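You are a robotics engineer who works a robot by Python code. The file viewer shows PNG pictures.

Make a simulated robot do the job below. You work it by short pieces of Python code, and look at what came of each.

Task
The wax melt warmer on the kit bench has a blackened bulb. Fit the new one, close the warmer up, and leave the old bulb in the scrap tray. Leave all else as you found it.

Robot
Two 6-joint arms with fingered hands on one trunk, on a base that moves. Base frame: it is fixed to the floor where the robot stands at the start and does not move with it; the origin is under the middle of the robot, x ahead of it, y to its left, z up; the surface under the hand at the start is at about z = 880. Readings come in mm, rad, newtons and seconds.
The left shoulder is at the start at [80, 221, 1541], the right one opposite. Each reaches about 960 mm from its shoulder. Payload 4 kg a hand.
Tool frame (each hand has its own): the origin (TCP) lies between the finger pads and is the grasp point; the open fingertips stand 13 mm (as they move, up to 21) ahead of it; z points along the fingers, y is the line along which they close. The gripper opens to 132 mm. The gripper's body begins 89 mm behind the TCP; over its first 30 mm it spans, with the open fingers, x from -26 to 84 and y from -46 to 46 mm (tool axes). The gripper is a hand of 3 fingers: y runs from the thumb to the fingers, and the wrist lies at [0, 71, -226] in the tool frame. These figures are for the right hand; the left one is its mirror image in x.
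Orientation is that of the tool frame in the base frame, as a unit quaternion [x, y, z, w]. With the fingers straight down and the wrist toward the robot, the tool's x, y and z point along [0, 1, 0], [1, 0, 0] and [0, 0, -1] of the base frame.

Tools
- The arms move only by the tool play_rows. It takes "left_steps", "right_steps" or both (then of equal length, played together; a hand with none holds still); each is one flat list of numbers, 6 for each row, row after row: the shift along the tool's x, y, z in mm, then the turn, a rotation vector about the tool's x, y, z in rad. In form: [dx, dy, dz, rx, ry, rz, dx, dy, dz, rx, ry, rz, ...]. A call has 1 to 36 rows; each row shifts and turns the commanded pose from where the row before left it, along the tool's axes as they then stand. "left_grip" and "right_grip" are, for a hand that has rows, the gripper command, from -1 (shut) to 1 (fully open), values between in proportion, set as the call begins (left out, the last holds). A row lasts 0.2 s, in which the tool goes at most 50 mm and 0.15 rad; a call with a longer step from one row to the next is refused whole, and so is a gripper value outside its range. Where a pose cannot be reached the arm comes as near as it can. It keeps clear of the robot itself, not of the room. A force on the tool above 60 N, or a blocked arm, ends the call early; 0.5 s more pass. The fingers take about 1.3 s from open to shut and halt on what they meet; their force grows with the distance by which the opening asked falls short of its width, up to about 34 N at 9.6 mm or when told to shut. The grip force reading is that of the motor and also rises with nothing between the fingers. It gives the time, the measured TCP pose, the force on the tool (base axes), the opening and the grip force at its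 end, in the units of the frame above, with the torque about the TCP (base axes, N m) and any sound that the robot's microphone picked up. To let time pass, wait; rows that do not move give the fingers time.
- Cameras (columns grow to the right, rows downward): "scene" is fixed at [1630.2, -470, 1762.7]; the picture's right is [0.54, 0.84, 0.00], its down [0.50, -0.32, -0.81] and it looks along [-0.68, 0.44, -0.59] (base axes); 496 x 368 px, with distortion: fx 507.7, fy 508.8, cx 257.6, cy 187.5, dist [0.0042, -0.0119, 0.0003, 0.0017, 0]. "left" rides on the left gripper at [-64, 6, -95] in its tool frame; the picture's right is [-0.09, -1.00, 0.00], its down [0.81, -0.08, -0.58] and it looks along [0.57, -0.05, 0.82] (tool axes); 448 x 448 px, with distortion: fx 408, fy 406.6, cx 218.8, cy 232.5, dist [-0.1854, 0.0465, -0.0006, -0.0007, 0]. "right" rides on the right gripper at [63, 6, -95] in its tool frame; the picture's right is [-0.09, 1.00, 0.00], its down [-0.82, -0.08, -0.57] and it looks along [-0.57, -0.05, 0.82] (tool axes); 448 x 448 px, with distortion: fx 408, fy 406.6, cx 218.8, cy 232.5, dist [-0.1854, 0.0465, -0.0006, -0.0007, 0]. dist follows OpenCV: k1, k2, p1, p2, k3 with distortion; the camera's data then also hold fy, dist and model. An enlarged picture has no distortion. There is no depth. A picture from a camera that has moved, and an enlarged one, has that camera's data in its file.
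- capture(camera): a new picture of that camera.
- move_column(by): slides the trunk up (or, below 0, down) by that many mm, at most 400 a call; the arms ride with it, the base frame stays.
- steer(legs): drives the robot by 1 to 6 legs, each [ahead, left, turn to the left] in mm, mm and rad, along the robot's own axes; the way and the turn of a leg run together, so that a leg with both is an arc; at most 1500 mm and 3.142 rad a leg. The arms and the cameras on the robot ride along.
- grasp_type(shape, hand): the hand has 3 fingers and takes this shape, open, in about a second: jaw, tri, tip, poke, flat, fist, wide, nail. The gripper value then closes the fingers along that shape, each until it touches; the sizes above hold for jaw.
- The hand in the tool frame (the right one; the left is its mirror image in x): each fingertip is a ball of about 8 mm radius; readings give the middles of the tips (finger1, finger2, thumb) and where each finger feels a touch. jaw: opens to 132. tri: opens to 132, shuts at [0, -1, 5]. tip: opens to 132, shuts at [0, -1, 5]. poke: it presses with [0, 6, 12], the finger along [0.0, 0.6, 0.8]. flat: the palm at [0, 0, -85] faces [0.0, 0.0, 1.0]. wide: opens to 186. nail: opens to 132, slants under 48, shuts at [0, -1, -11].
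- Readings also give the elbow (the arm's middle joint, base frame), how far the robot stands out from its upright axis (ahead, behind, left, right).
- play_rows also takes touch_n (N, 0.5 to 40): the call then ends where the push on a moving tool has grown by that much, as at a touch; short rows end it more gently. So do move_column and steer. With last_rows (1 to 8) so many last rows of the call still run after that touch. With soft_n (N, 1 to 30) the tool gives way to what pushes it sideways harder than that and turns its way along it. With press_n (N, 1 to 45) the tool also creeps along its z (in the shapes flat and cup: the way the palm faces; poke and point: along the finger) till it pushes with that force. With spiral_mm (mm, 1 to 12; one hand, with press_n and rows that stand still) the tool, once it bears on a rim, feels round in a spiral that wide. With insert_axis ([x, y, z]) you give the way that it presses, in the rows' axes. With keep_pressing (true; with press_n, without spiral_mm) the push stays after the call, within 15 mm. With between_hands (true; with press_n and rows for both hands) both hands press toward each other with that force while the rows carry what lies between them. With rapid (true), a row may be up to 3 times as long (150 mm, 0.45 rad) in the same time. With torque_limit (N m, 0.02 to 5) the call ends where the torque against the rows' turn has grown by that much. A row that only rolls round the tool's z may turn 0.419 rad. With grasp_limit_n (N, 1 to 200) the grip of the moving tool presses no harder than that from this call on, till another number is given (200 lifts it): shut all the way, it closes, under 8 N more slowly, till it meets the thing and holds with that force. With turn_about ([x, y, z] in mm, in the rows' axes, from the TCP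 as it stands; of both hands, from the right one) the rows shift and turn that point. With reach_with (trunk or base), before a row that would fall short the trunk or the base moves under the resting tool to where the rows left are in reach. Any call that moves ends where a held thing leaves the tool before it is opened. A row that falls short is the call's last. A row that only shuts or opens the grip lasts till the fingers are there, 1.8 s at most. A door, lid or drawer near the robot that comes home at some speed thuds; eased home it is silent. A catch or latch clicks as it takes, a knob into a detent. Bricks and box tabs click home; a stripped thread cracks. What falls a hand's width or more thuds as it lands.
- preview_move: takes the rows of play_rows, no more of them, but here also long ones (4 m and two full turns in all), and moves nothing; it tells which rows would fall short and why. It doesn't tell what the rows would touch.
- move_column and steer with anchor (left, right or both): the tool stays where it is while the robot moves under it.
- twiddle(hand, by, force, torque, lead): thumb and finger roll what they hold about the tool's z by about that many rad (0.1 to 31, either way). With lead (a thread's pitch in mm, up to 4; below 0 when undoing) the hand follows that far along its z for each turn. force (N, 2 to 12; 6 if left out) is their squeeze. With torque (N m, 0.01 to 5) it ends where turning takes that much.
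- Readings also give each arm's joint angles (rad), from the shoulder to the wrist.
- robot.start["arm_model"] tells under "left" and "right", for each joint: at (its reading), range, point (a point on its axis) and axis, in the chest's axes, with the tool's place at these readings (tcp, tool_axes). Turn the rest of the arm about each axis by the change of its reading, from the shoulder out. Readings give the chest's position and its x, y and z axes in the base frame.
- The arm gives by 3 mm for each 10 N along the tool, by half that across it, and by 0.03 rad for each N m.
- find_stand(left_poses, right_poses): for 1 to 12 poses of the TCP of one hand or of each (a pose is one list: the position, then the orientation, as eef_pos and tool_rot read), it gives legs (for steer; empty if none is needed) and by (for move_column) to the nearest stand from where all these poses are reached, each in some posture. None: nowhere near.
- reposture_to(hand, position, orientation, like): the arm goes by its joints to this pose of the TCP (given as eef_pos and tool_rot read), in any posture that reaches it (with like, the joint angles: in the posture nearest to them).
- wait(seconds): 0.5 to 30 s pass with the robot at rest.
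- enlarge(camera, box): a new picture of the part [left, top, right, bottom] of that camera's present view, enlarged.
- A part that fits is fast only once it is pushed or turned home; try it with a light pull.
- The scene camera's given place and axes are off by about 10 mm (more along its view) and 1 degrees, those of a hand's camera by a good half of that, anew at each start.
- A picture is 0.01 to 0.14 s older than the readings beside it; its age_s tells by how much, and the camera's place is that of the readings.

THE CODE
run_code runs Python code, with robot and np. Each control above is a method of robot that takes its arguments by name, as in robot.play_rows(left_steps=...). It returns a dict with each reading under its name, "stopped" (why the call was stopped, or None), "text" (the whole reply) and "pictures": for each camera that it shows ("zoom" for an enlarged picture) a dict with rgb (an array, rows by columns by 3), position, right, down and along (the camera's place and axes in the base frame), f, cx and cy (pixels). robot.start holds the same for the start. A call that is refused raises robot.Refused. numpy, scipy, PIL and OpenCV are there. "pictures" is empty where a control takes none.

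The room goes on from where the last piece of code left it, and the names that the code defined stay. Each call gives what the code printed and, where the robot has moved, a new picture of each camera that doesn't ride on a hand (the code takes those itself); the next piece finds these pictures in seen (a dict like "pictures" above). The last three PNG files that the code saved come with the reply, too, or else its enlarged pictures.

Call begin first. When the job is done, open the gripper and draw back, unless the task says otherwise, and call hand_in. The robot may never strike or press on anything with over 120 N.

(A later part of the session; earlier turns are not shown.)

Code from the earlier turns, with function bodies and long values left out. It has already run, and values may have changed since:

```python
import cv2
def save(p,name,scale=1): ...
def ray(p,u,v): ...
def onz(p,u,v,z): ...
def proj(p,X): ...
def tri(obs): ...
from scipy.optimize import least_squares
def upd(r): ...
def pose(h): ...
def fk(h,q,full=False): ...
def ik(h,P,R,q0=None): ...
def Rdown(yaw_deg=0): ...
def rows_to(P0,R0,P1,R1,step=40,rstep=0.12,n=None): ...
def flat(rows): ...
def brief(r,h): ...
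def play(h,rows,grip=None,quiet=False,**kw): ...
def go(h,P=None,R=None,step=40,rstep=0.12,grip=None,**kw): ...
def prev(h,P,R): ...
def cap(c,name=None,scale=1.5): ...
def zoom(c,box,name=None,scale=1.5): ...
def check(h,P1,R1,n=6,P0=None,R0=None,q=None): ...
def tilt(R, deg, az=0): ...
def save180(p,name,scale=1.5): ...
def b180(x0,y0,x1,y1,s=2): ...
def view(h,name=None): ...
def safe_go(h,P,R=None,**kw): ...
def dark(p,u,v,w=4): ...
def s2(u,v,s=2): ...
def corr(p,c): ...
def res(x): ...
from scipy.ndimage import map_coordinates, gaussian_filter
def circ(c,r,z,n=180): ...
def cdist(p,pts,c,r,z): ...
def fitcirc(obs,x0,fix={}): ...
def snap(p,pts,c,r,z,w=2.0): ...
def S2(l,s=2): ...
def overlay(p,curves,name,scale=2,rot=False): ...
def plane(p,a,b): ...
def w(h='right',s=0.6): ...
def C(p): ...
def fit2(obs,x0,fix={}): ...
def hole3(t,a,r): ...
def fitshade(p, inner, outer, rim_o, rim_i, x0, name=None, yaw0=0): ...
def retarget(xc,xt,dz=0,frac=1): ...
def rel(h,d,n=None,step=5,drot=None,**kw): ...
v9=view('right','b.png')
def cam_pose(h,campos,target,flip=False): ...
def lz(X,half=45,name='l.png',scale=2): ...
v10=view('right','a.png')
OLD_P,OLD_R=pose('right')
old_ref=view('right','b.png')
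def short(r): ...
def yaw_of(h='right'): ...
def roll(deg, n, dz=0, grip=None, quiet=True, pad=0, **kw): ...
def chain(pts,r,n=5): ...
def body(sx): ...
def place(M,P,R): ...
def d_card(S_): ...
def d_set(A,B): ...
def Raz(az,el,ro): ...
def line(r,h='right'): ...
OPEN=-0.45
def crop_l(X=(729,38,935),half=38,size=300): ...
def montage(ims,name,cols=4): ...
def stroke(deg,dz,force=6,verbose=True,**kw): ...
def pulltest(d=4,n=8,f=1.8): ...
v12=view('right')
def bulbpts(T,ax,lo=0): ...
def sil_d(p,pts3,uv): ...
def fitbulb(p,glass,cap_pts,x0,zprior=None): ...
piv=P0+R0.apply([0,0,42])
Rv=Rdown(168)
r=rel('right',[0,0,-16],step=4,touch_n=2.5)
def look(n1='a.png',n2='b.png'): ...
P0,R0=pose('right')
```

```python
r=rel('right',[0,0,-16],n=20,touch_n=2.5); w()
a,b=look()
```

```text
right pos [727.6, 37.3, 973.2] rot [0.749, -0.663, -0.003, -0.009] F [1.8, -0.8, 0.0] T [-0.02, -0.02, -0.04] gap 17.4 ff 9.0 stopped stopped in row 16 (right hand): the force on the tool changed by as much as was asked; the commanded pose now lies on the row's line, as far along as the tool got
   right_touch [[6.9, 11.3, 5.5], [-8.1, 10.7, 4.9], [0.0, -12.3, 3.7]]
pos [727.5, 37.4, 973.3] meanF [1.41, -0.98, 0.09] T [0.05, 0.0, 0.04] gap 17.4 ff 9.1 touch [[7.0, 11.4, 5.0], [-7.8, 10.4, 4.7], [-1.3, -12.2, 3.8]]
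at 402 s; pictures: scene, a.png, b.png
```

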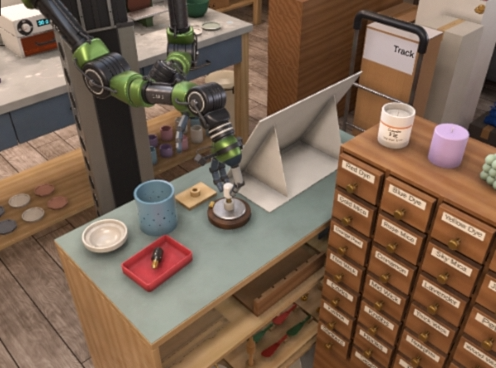

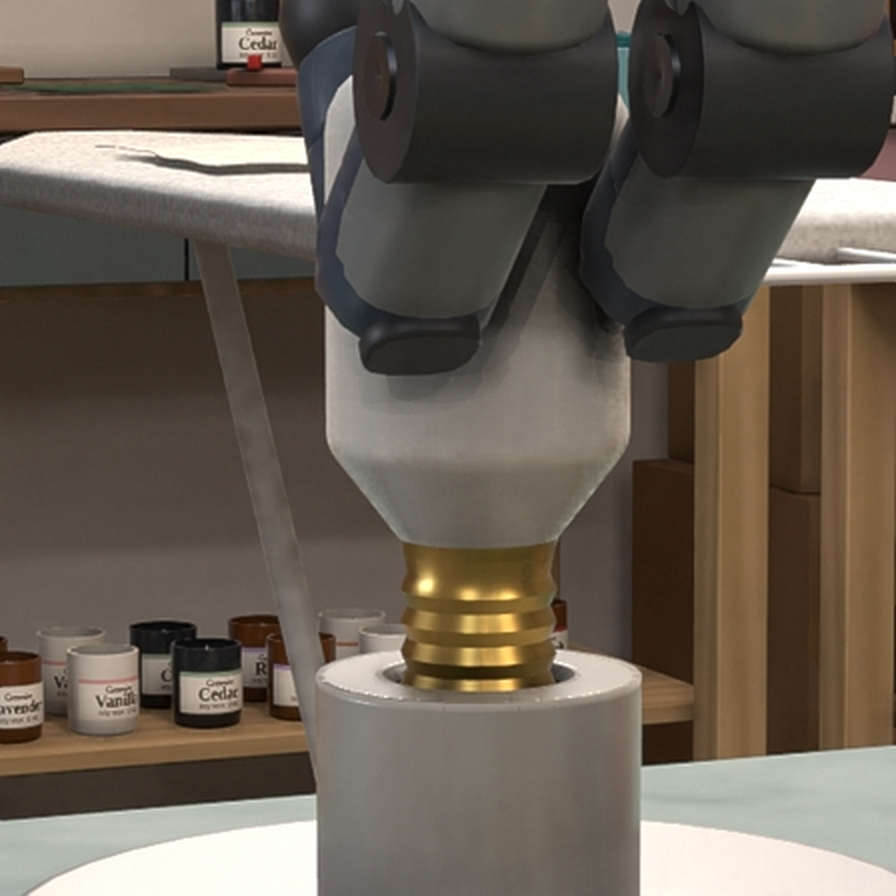

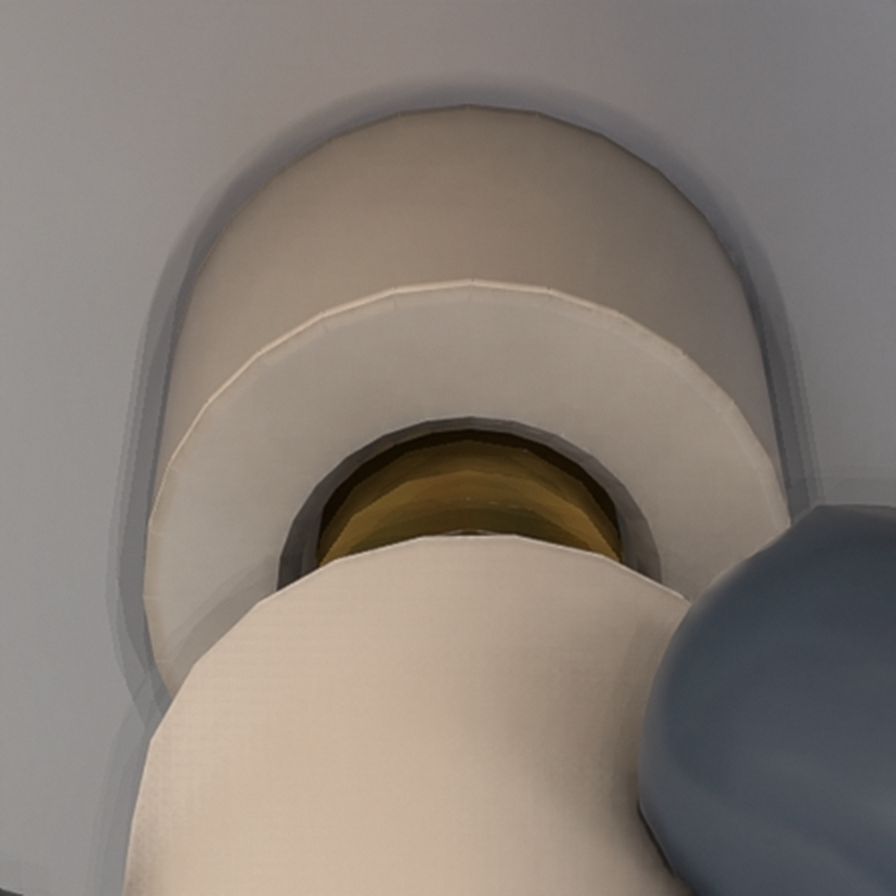

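```python
ims=[crop_l()]
r=play('right',[np.zeros(6)]*2,press_n=2.5,keep_pressing=True,quiet=True); line(r)
r=roll(-51,10,press_n=2.5,torque_limit=0.1); line(r); ims.append(crop_l())
print(r.get('right_touch'))
montage(ims,'a.png',2); lz([728,36,925],80,'b.png')
```

```text
yaw 187.1 [727.2, 37.5, 973.2] F [1.8, -1.6, 1.7] T [0.0, 0.02, -0.01] gap 17.6 ff 9.5 None []
yaw 136.3 [727.1, 37.0, 972.8] F [0.2, -4.8, 2.2] T [0.0, 0.0, 0.0] gap 17.1 ff 8.5 None []
[[7.8, 11.2, 5.1], [-8.3, 11.1, 5.2], [-0.6, -11.9, 4.5]]
at 406 s; pictures: scene, a.png, b.png
```

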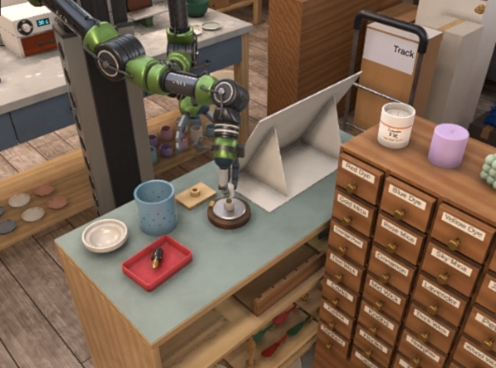

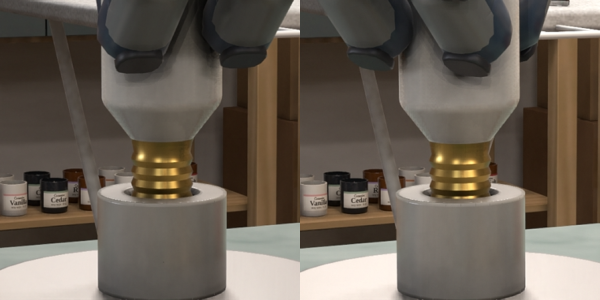

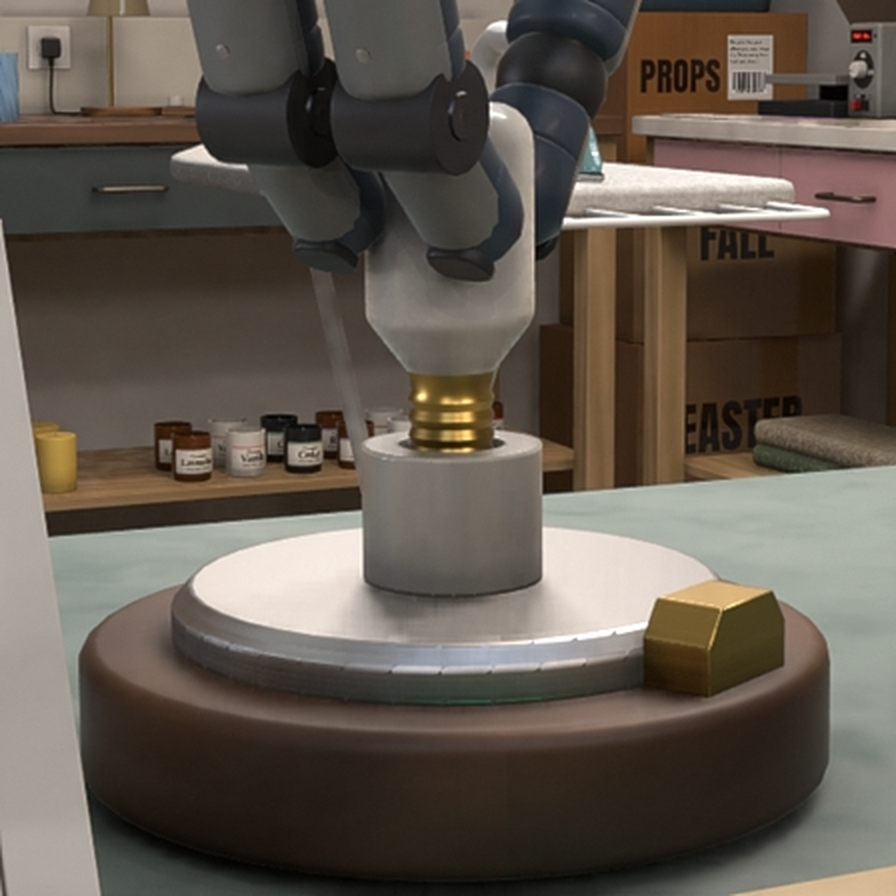

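```python
play('right',[np.zeros(6)],OPEN,quiet=True); print(pose('right')[0]); ims=[crop_l()]
P0,R0=pose('right'); play('right',rows_to(P0,R0,np.array([728.5,37.5,972.5]),Rdown(136),n=2)+[np.zeros(6)])
for i in range(7):
    r=stroke(-51,-0.6,force=7,torque_limit=0.1); ims.append(crop_l())
    if r['stopped']: break
montage(ims,'a.png'); print(r.get('right_touch'))
```

```text
[726.4  38.4 972.7]
right pos [728.4, 39.3, 972.0] rot [-0.392, 0.92, 0.003, -0.002] F [0.5, 0.0, -0.6] T [0.0, -0.02, 0.0] gap 35.8 ff 0.2 stopped None
yaw 136.1 [728.5, 36.7, 970.5] F [-2.1, -1.2, 1.3] T [0.04, 0.01, 0.05] gap 17.7 ff 6.6 None []
yaw 135.8 [729.5, 37.7, 970.4] F [-0.7, -2.1, 0.9] T [-0.04, 0.02, 0.03] gap 18.8 ff 7.2 None []
yaw 135.9 [728.3, 36.6, 970.9] F [-0.5, -1.9, 1.8] T [0.02, 0.02, 0.01] gap 18.3 ff 7.0 None []
yaw 135.9 [727.4, 38.0, 969.7] F [-1.7, -1.9, 2.2] T [0.01, -0.02, 0.03] gap 17.4 ff 7.5 None []
yaw 135.8 [728.7, 37.3, 967.6] F [-1.4, -1.8, 1.3] T [0.03, 0.01, 0.05] gap 18.4 ff 7.2 None []
yaw 135.4 [728.3, 37.3, 967.0] F [-2.9, -1.4, 2.7] T [0.01, 0.01, 0.04] gap 18.3 ff 6.9 None []
yaw 135.6 [728.8, 36.7, 968.1] F [-1.9, -1.4, 1.4] T [0.04, 0.02, 0.07] gap 17.3 ff 6.9 None []
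[[7.1, 12.6, 5.3], [-7.9, 12.9, 7.0], [0.1, -9.6, 3.8]]
at 452 s; pictures: scene, a.png
```

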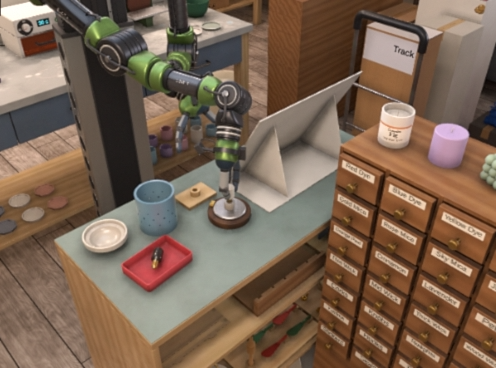

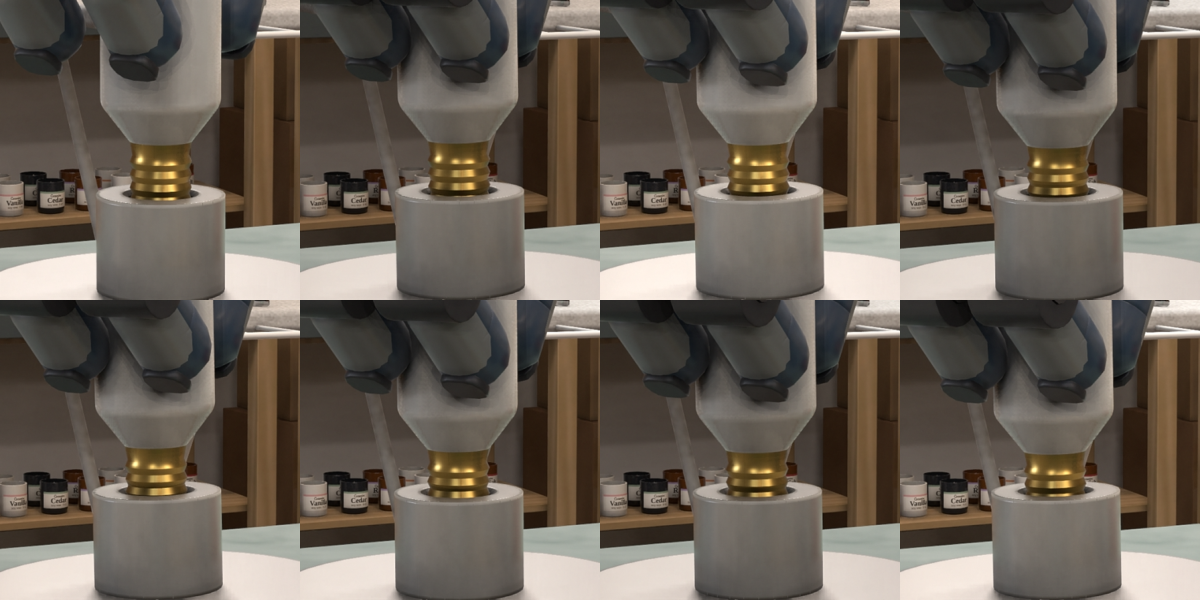

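```python
ims=[]
for i in range(11):
    r=stroke(-51,-0.45,force=7,torque_limit=0.1); ims.append(crop_l())
    if r['stopped']: break
montage(ims,'a.png'); print(r.get('right_touch')); lz([728,36,925],80,'b.png')
```

```text
yaw 135.5 [728.4, 36.1, 966.4] F [-0.4, -2.4, 0.9] T [-0.02, -0.02, 0.0] gap 16.9 ff 7.0 None []
yaw 135.8 [727.6, 38.0, 965.4] F [-2.5, -1.3, 2.2] T [-0.01, 0.04, 0.01] gap 19.0 ff 7.1 None []
yaw 135.6 [729.2, 39.0, 964.4] F [-2.1, 1.4, 1.3] T [0.03, 0.02, 0.03] gap 19.0 ff 6.8 None []
yaw 135.6 [728.1, 38.6, 963.2] F [-2.8, 0.3, 0.9] T [0.0, 0.03, 0.06] gap 17.6 ff 7.0 None []
yaw 135.4 [727.0, 38.2, 962.0] F [-2.3, 0.9, 0.6] T [0.03, 0.02, 0.0] gap 19.7 ff 7.7 None []
yaw 135.5 [729.7, 39.4, 963.5] F [-1.6, 0.6, 0.0] T [0.03, 0.03, 0.01] gap 17.5 ff 5.6 None []
yaw 135.2 [728.2, 39.6, 960.4] F [-1.2, 2.1, 0.9] T [0.05, 0.05, 0.07] gap 17.3 ff 7.4 None []
yaw 135.5 [728.0, 39.6, 960.6] F [-0.4, 3.1, 0.1] T [0.08, 0.02, 0.04] gap 18.2 ff 7.1 None []
yaw 135.3 [729.9, 37.9, 959.1] F [2.0, -0.7, -0.1] T [0.05, 0.02, 0.03] gap 20.7 ff 6.9 None []
yaw 135.1 [731.0, 37.0, 960.0] F [3.9, 0.5, 2.8] T [0.01, -0.04, 0.07] gap 18.1 ff 6.9 None []
yaw 135.2 [727.9, 38.1, 957.1] F [2.0, 2.3, 1.1] T [-0.01, 0.0, -0.01] gap 7.3 ff 6.9 None []
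[[15.3, 0.3, 4.7], None, [7.2, -12.1, 3.0]]
at 531 s; pictures: scene, a.png, b.png
```

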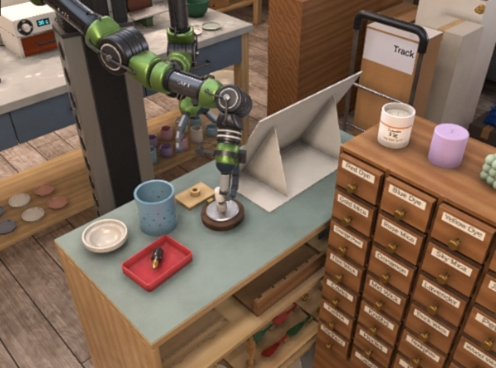

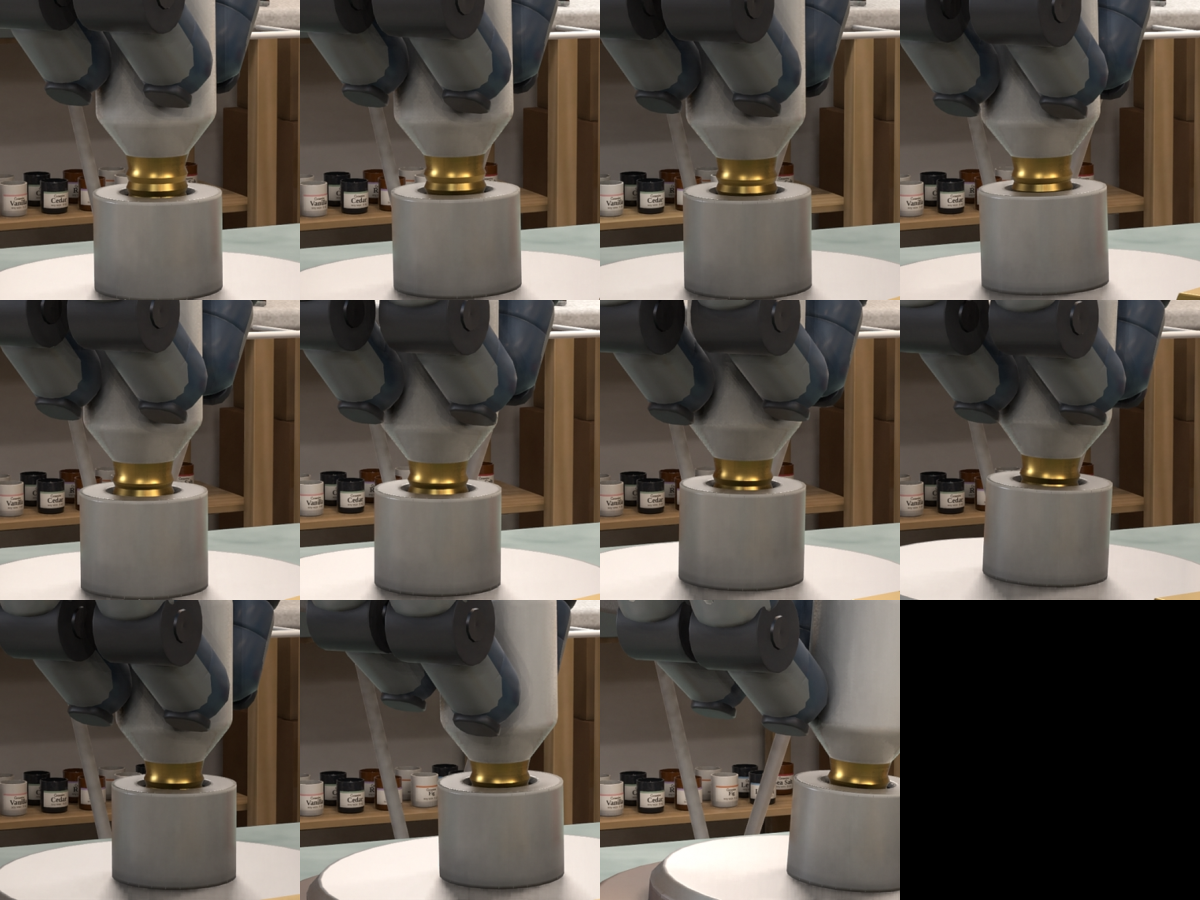

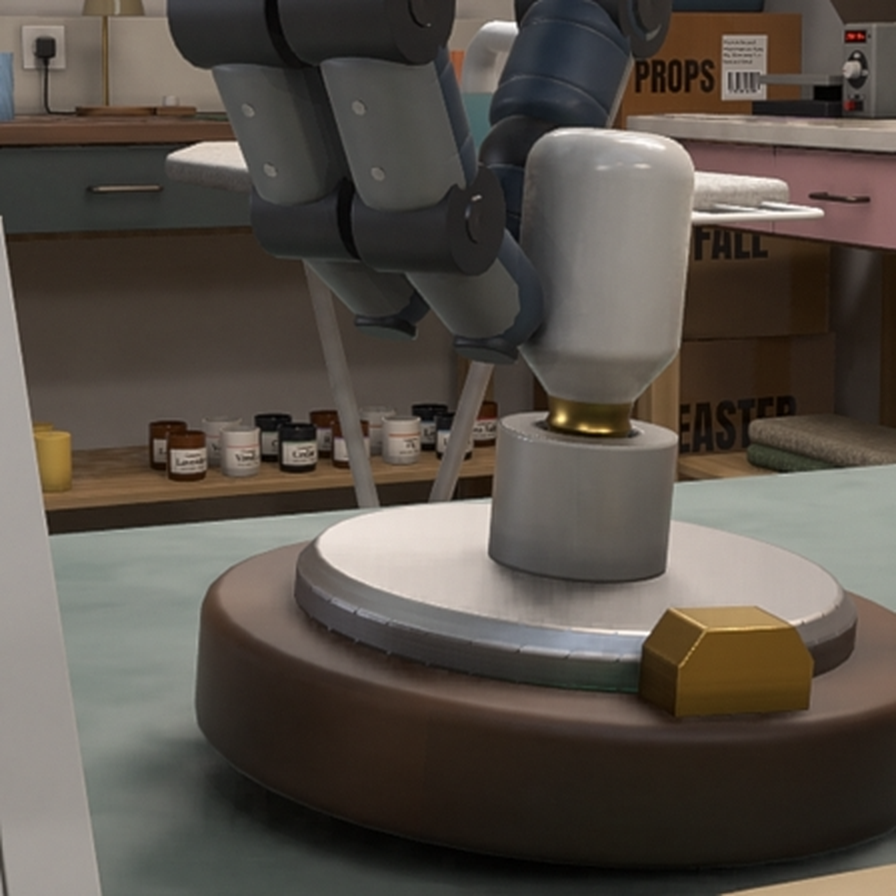

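```python
r=play('right',[[-0.7,0,0,0,0,0]]*7); w()
for g in (-0.8,-0.7,-0.6,-0.45,-0.25):
    r=play('right',[np.zeros(6)],g,quiet=True); print(g,r['right_finger_gap'],r['right_ft_force'],r.get('right_touch'),[l for l in r['text'].split('\n') if 'sound' in l or 'heard' in l])
v15=view('right','a.png'); lz([728,25,925],90,'b.png')
```

```text
right pos [732.4, 41.5, 958.0] rot [-0.384, 0.923, 0.0, -0.001] F [-1.6, 2.8, 0.7] T [0.02, -0.03, -0.01] gap 2.9 ff 6.9 stopped None
   right_touch [[14.7, 0.3, 4.4], None, None]
pos [732.3, 41.5, 958.1] meanF [-1.38, 2.58, 0.25] T [-0.02, -0.01, -0.03] gap 2.6 ff 7.6 touch [[15.2, 0.8, 4.6], None, None]
-0.8 12.7 [1.6, 0.4, -0.7] [None, None, [7.6, -14.2, 4.3]] []
-0.7 21.1 [0.8, -0.1, -0.6] None []
-0.6 26.1 [0.0, 0.6, 0.2] None []
-0.45 35.2 [-0.2, -0.1, -0.3] None []
-0.25 48.8 [0.0, 0.3, -0.5] None []
at 538 s; pictures: scene, a.png, b.png
```

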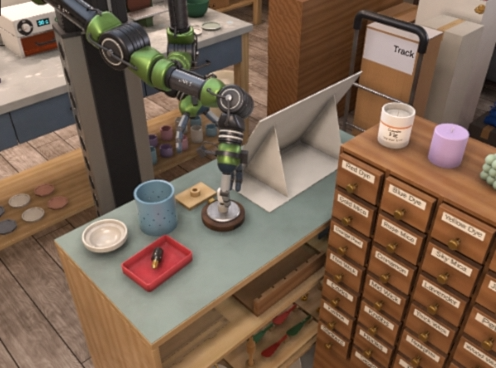

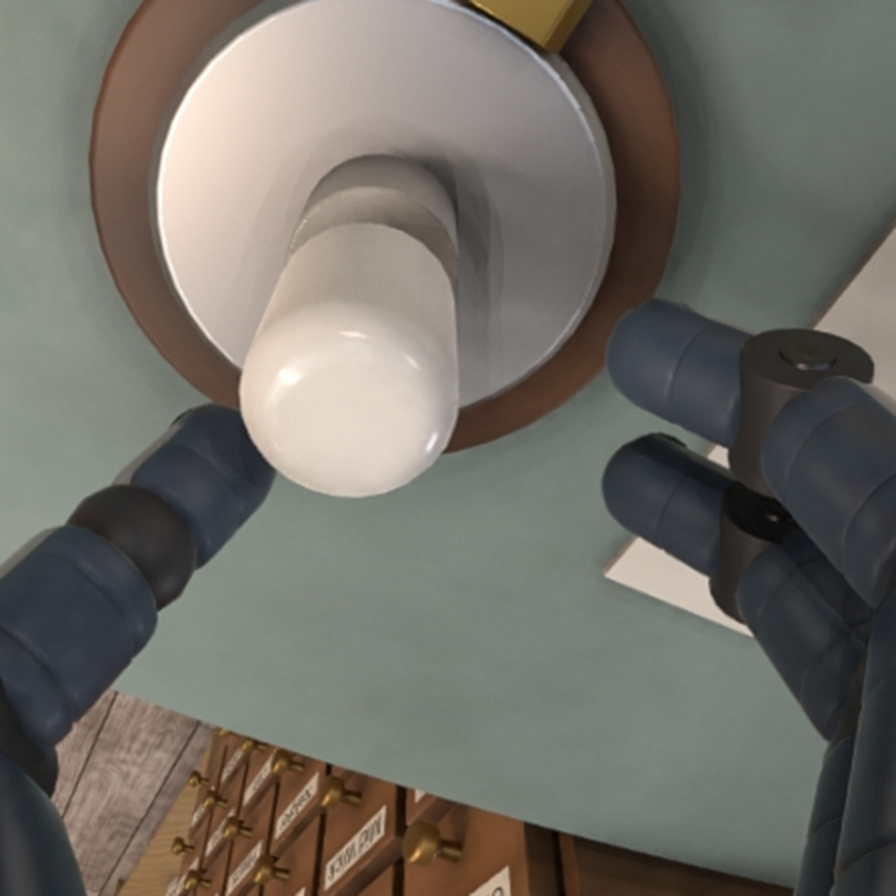

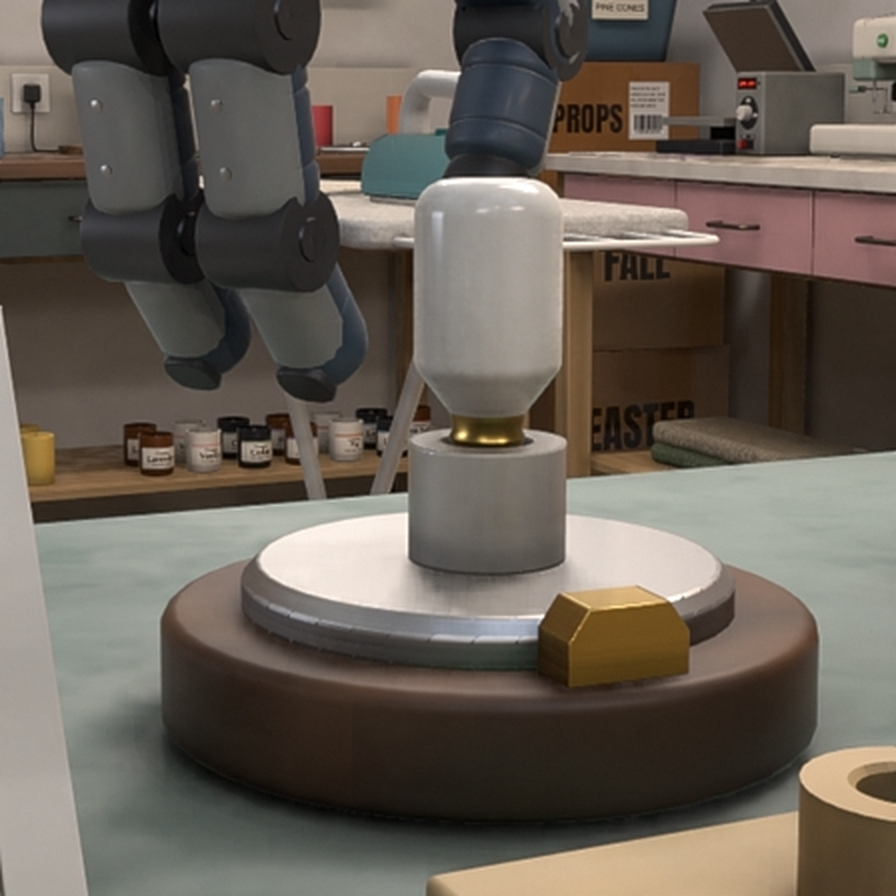

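```python
B=onz(C(v15),*s2(349,392),973.3); print(B)
print('ref',onz(C(old_ref),*s2(437,483),972),OLD_P)
P0,R0=pose('right')
d=np.r_[B[:2]+[0.8,0.8]-P0[:2],964.5-P0[2]]; print(d)
play('right',rows_to(P0,R0,P0+d,Rdown(135),n=6)+[np.zeros(6)],touch_n=3)
roll(50,5); print(pose('right')[0],yaw_of())
v15=view('right','a.png')
```

```text
[723.409  20.803 973.3  ]
ref [727.508  33.619 972.   ] [729.6  36.4 963. ]
[ -8.391 -19.897   6.2  ]
right pos [723.3, 22.8, 962.8] rot [-0.384, 0.923, 0.0, -0.001] F [0.2, 0.9, 0.6] T [0.01, 0.03, -0.02] gap 48.7 ff 0.2 stopped None
[724.1  22.  962.5] 184.943911877345
at 542 s; pictures: scene, a.png
```

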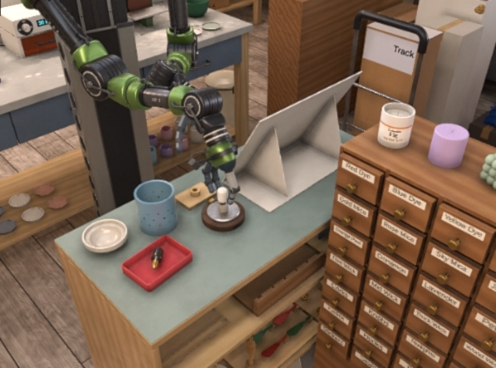

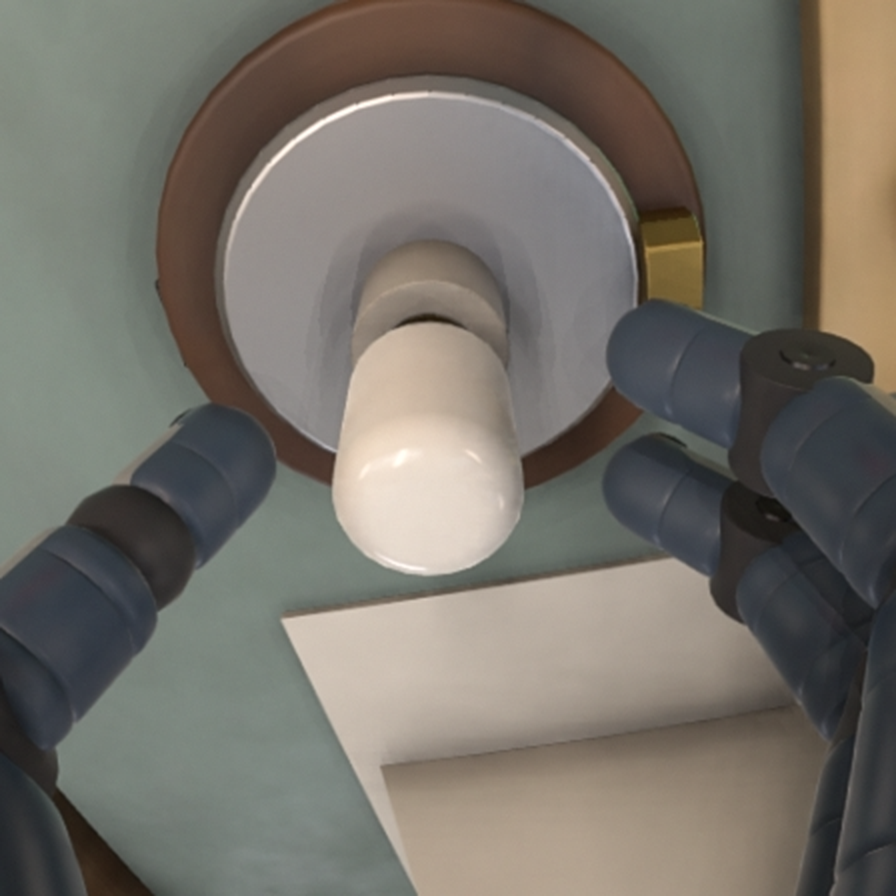

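```python
def locate_base(p,c0,name=None,ang=None):
    pc=C(p); g=gaussian_filter(p['rgb'].astype(float),(.7,.7,0)); rg=g[...,0]-g[...,1]
    def model(c): return np.vstack([circ(c,57.6,885.4,90),circ(c,57.9,900,90)])
    c=np.array(c0,float)
    for w_ in (12,3):
        q=proj(pc,model(c)); hull=cv2.convexHull(q.astype(np.float32))[:,0]; m=q.mean(0); pts=[]
        for h_ in hull:
            n=(h_-m)/np.linalg.norm(h_-m); ss=np.arange(-w_,w_+.01,.2); P=h_+ss[:,None]*n
            if P.min()<3 or P.max()>444: continue
            v=map_coordinates(rg,[P[:,1],P[:,0]],order=1)
            if v[-1]>-3 or v.max()<10: continue
            thr=(v[-1]+np.percentile(v[v>5],50))/2; i=np.where(v>thr)[0][-1]
            if i<len(ss)-3: pts.append(P[i])
        f=lambda c: np.array(sil_d(pc,model(c),pts))
        s=least_squares(f,c,jac=lambda c:np.array([(f(c+d*.1)-f(c-d*.1))/.2 for d in np.eye(2)]).T,loss='soft_l1',f_scale=.5); c=s.x
    if name: overlay(pc,[model(c)],name)
    return c,len(pts),np.sqrt(np.mean(s.fun**2))
def base_in_tool(p,c,z=958):
    return p['R'].inv().apply(np.r_[c,z]-p['P'])
c,n,e=locate_base(v15,[725,22],'a.png'); print(c,n,e,base_in_tool(v15,c))
c0,n,e=locate_base(old_ref,[728,36]); print('old_ref',c0,n,e,base_in_tool(old_ref,c0))
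for v in (v10,v9,v12): print(locate_base(v,[728,37]))
```

```text
[724.265  19.392] 34 0.5788148986502322 [2.612 0.06  4.5  ]
old_ref [728.996  35.828] 10 0.4199171079137977 [0.689 0.395 5.006]
(array([729.61 ,  37.822]), 41, np.float64(0.43404895791114545))
(array([730.241,  38.083]), 47, np.float64(0.5161315540753683))
(array([726.132,  39.016]), 38, np.float64(0.3027244096841187))
at 542 s; pictures: a.png
```

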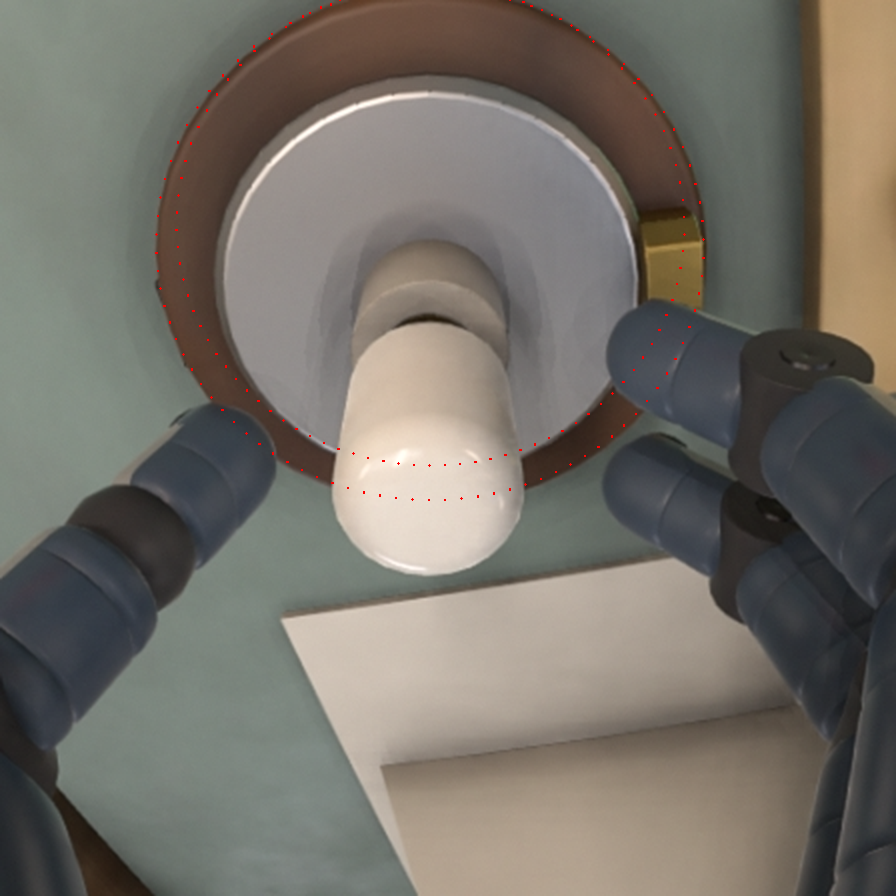

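```python
BC=np.array([724.3,19.4])
def centre(zt=965):
    global BC
    for _ in range(2):
        p=view('right'); BC,n,e=locate_base(p,BC); t=base_in_tool(p,BC)
        assert n>=12 and e<1.2,(n,e)
        d=np.array([t[0]-2.2,t[1]-2.4,pose('right')[0][2]-zt]); assert np.abs(d).max()<9,d
        if np.hypot(d[0],d[1])<0.9 and abs(d[2])<2: break
        play('right',[np.r_[d/2,0,0,0]]*2+[np.zeros(6)],quiet=True)
    print('base at',BC.round(1),'resid',d.round(1))
def back():
    play('right',[np.zeros(6)],-0.35,quiet=True); roll(186-yaw_of(),4)
ims=[]
for i in range(3):
    centre()
    r=play('right',[np.zeros(6)],-1,grasp_limit_n=9,quiet=True); print('  touch',r.get('right_touch'))
    play('right',[np.zeros(6)]*2,press_n=3,keep_pressing=True,quiet=True)
    r=roll(-50,10,press_n=3,torque_limit=0.09); line(r); ims.append(crop_l((*BC,935)))
    if r['stopped'] or r['right_torque'][2]>0.08: break
    back()
montage(ims,'a.png',3); lz([*BC,925],90,'b.png')
```

```text
base at [724.4  19.7] resid [ 0.4 -0.1  1. ]
  touch [[8.2, 10.8, 5.0], [-7.6, 10.7, 5.2], [-0.1, -11.5, 3.7]]
yaw 135.1 [726.3, 20.8, 964.0] F [-1.2, -0.8, 2.7] T [-0.04, 0.0, 0.02] gap 18.2 ff 9.0 None []
base at [724.3  18. ] resid [ 1.8 -1.1 -1. ]
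  touch [[7.3, 12.5, 5.2], [-9.1, 12.2, 4.9], [0.6, -11.3, 4.5]]
yaw 135.9 [725.7, 18.6, 964.5] F [-1.7, -3.1, 3.5] T [0.04, 0.01, 0.0] gap 18.4 ff 8.9 None []
base at [724.2  19.2] resid [-1.4  0.3 -0.8]
  touch [[8.8, 12.2, 5.1], [-6.6, 12.1, 4.2], [-0.2, -11.5, 2.7]]
yaw 135.9 [727.4, 21.4, 963.9] F [2.2, -2.2, 3.8] T [-0.03, 0.01, 0.0] gap 18.2 ff 9.3 None []
at 571 s; pictures: scene, a.png, b.png
```

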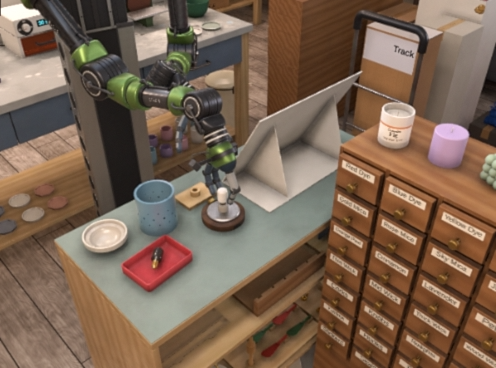

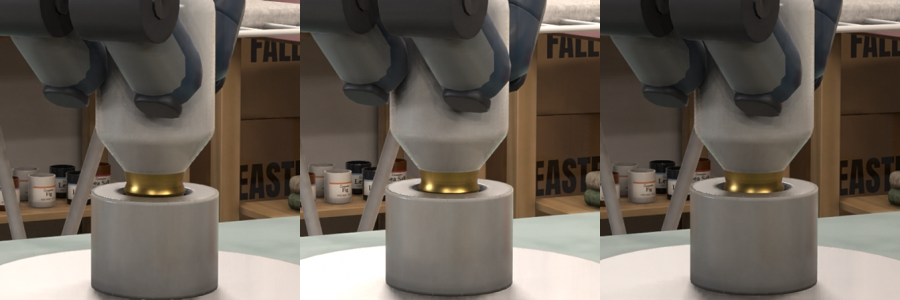

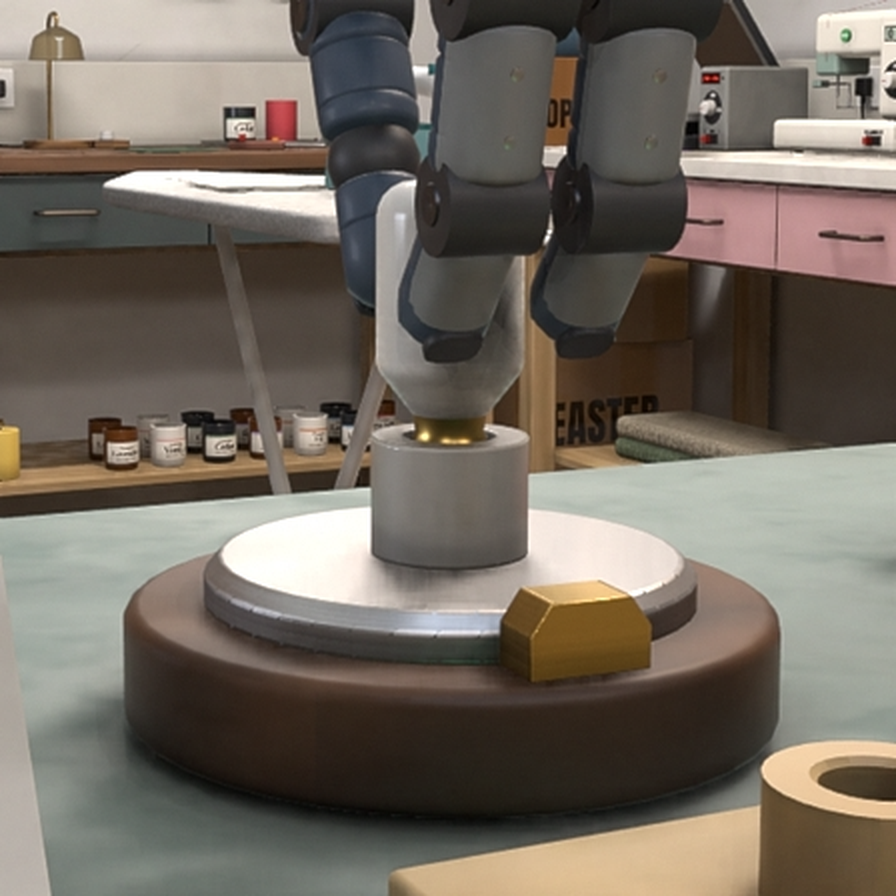

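```python
def tighten(tmax=0.10,step=7):
    while yaw_of()>137:
        r=roll(-step,3,press_n=5,keep_pressing=True,torque_limit=0.18); line(r)
        if r['stopped'] or r['right_torque'][2]>tmax: return True
    return False
centre()
r=play('right',[np.zeros(6)],-1,grasp_limit_n=15,quiet=True); print('  touch',r.get('right_touch'))
play('right',[np.zeros(6)]*3,press_n=5,keep_pressing=True,quiet=True)
done=tighten(); print(done)
lz([*BC,925],90,'b.png')
```

```text
base at [725.7  18.8] resid [ 1.4 -1.2 -0.6]
  touch [[8.8, 11.1, 5.7], [-7.0, 12.1, 5.2], [0.3, -11.3, 3.7]]
yaw 179.4 [727.8, 20.6, 964.0] F [0.5, -0.1, 5.4] T [0.02, 0.03, 0.03] gap 18.2 ff 14.9 None []
yaw 172.0 [727.9, 20.4, 964.0] F [0.7, -0.4, 4.9] T [-0.01, 0.04, 0.0] gap 18.3 ff 15.1 None []
yaw 165.3 [727.0, 20.2, 964.3] F [0.5, -0.7, 3.7] T [0.02, -0.01, 0.01] gap 18.3 ff 15.0 None []
yaw 158.6 [727.1, 20.1, 964.2] F [0.0, -0.1, 4.7] T [0.02, 0.08, 0.03] gap 18.3 ff 15.2 None []
yaw 151.2 [727.0, 19.9, 964.1] F [-0.4, -1.2, 3.6] T [0.02, 0.05, 0.0] gap 18.4 ff 14.6 None []
yaw 144.0 [726.9, 19.7, 964.0] F [-0.3, -1.5, 3.6] T [0.04, 0.02, 0.03] gap 18.6 ff 14.4 None []
yaw 137.4 [727.8, 20.2, 964.4] F [-1.0, -0.7, 5.0] T [-0.02, 0.01, 0.1] gap 18.7 ff 15.4 None []
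yaw 130.3 [727.8, 20.1, 964.4] F [-0.7, -1.9, 4.4] T [-0.01, 0.04, 0.11] gap 18.7 ff 15.2 None []
True
at 585 s; pictures: scene, b.png
```

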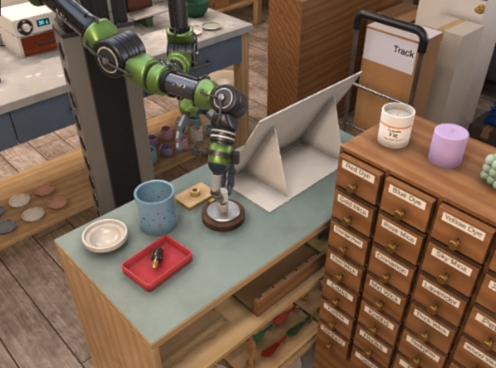

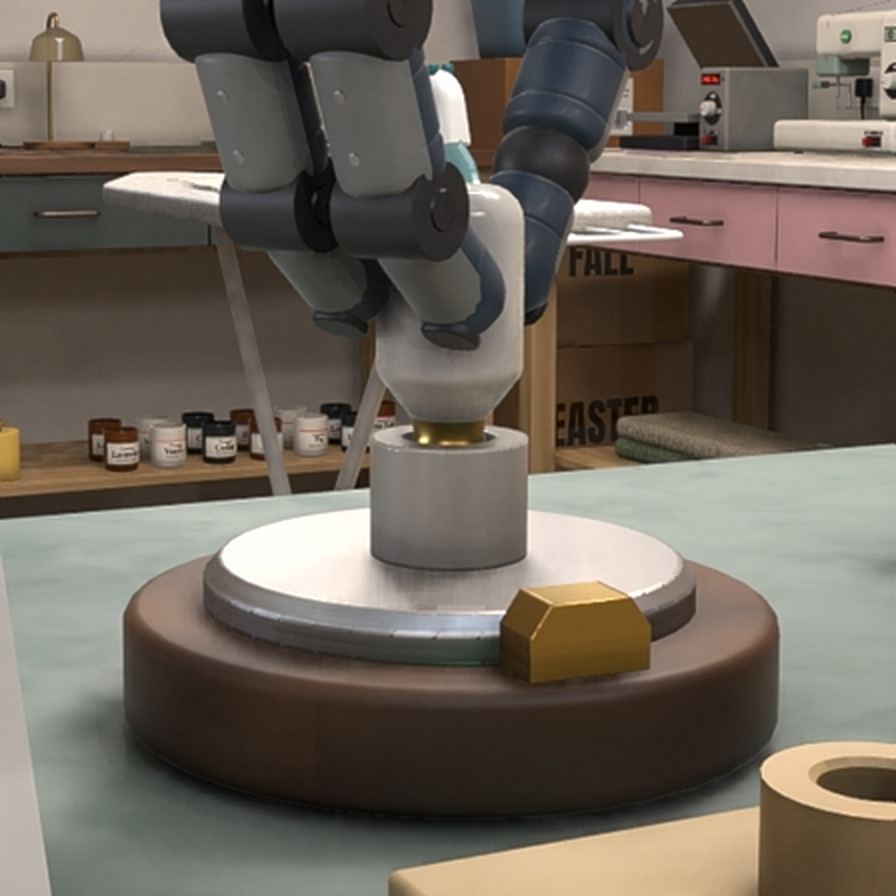

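```python
play('right',[np.zeros(6)],-0.35,quiet=True); roll(178-yaw_of(),4)
centre()
r=play('right',[np.zeros(6)],-1,grasp_limit_n=16,quiet=True); print('  touch',r.get('right_touch'))
play('right',[np.zeros(6)]*3,press_n=5,keep_pressing=True,quiet=True)
for i in range(6):
    r=roll(-4,3,press_n=5,keep_pressing=True,torque_limit=0.2); line(r)
    if r['stopped'] or r['right_torque'][2]>0.175: break
short(r)
lz([*BC,925],90,'b.png'); lz([*BC,935],60,'a.png')
```

```text
base at [724.3  20.2] resid [ 0.8 -0.9  1.1]
  touch [[8.2, 11.1, 5.2], [-8.1, 11.9, 4.7], [0.6, -10.8, 2.8]]
yaw 174.2 [728.2, 20.1, 962.5] F [-0.9, -0.2, 4.4] T [0.01, 0.06, 0.12] gap 19.3 ff 15.8 None []
yaw 170.6 [728.3, 20.1, 962.4] F [-2.8, -1.7, 4.8] T [0.01, 0.03, 0.14] gap 19.3 ff 16.1 None []
yaw 166.5 [728.3, 19.9, 962.2] F [-2.6, -2.2, 6.2] T [-0.01, 0.09, 0.17] gap 19.4 ff 15.8 None []
yaw 162.4 [728.2, 19.8, 962.3] F [-2.4, -2.6, 4.6] T [0.01, 0.03, 0.18] gap 19.4 ff 16.5 None []
clock: 597.3
right_eef_pos: [728.2, 19.8, 962.3]
right_tool_rot: [-0.591, 0.807, 0.0, 0.002]
right_ft_force: [-2.4, -2.6, 4.6]
right_still pressing with: 5
right_torque: [0.01, 0.03, 0.18]
right_finger_gap: 19.4
right_finger_force: 16.5
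right_fingertips: [[11.5, 16.4, 5.2], [-12.1, 15.3, 5.4], [-0.3, -16.8, 3.6]]
right_touch: [[8.8, 11.4, 5.1], [-8.6, 11.4, 5.3], [0.1, -10.9, 3.4]]
right joints allow a turn about the tool's z of: [0.698, -0.524]
at 597 s; pictures: scene, b.png, a.png
```

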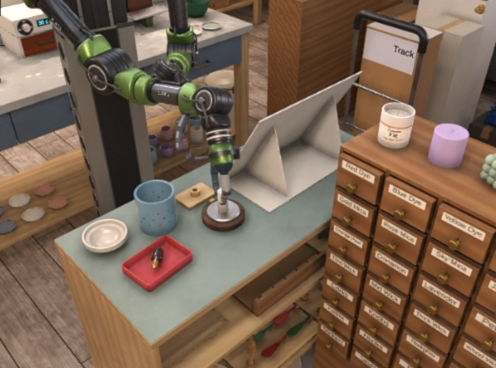

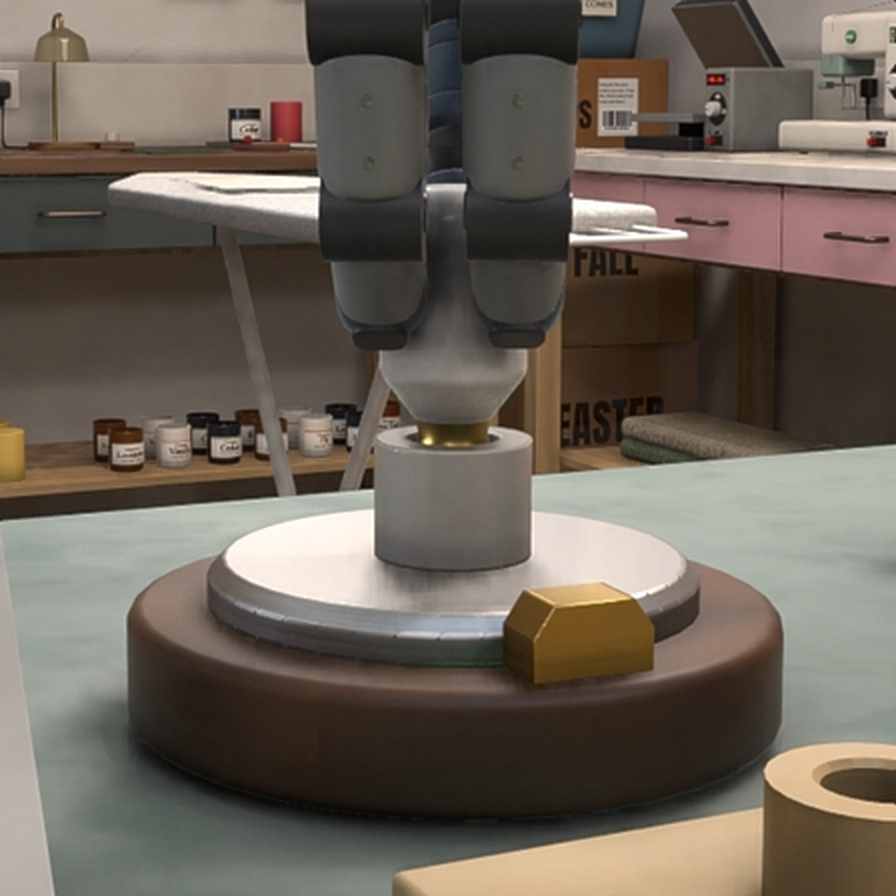

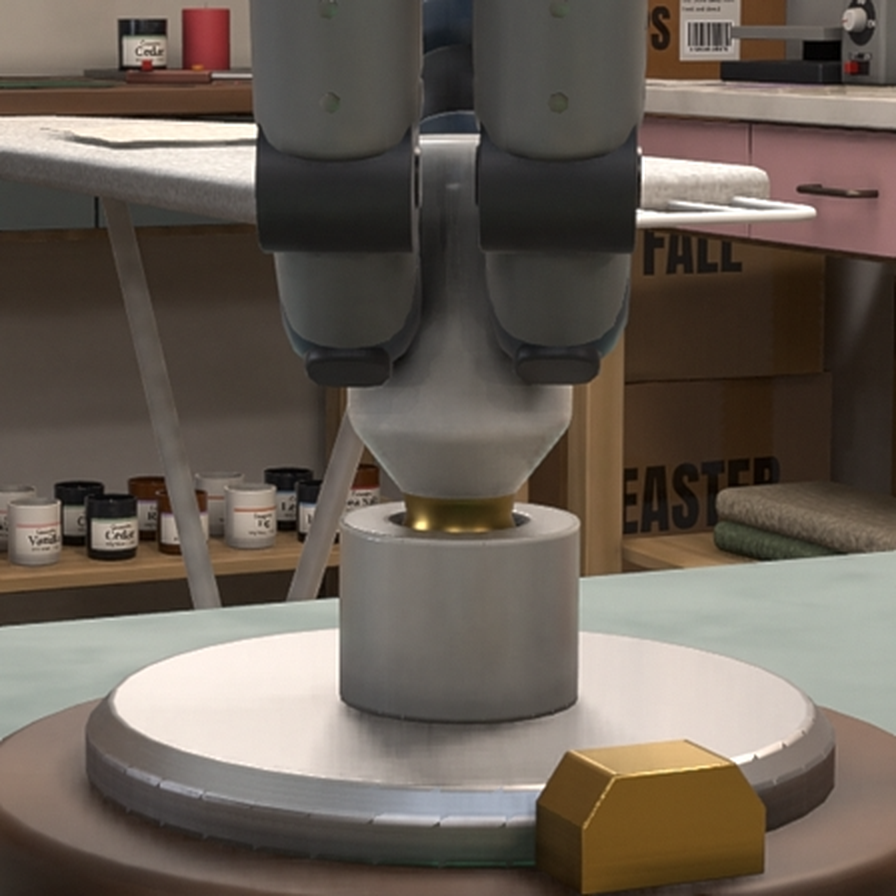

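```python
r=roll(1.5,2); line(r)
r=rel('right',[0,0,2.5],n=3); w()
r=rel('right',[3.5,16.5,0],n=14,touch_n=6); w()
lz([728,36,925],90,'b.png')
```

```text
yaw 163.8 [728.3, 19.9, 962.3] F [-3.1, -1.8, 4.1] T [-0.04, 0.08, 0.08] gap 19.4 ff 16.0 None []
right pos [728.3, 19.9, 962.5] rot [-0.601, 0.799, 0.0, 0.001] F [-1.9, -0.4, 1.8] T [0.0, 0.02, 0.09] gap 19.4 ff 16.4 stopped None
   right_touch [[8.1, 12.0, 5.4], [-8.0, 10.6, 4.8], [-0.2, -10.4, 3.1]]
pos [728.1, 19.9, 962.5] meanF [-1.12, -1.05, 2.13] T [0.0, -0.01, 0.06] gap 19.3 ff 16.6 touch [[8.3, 12.6, 4.9], [-7.9, 10.6, 4.9], [0.4, -10.8, 2.4]]
right pos [728.9, 29.1, 962.9] rot [-0.6, 0.8, 0.001, -0.001] F [0.5, -1.8, 2.0] T [-0.02, 0.0, -0.01] gap 19.1 ff 16.0 stopped stopped in row 11 (right hand): the force on the tool changed by as much as was asked; the commanded pose now lies on the row's line, as far along as the tool got
   right_touch [[8.9, 10.8, 5.3], [-7.3, 10.7, 5.3], [1.5, -12.0, 3.1]]
pos [728.8, 29.0, 962.9] meanF [-0.15, -1.73, 2.19] T [0.0, 0.03, 0.0] gap 19.1 ff 16.2 touch [[7.4, 10.9, 4.4], [-8.6, 10.5, 5.1], [0.6, -12.2, 3.0]]
at 603 s; pictures: scene, b.png
```

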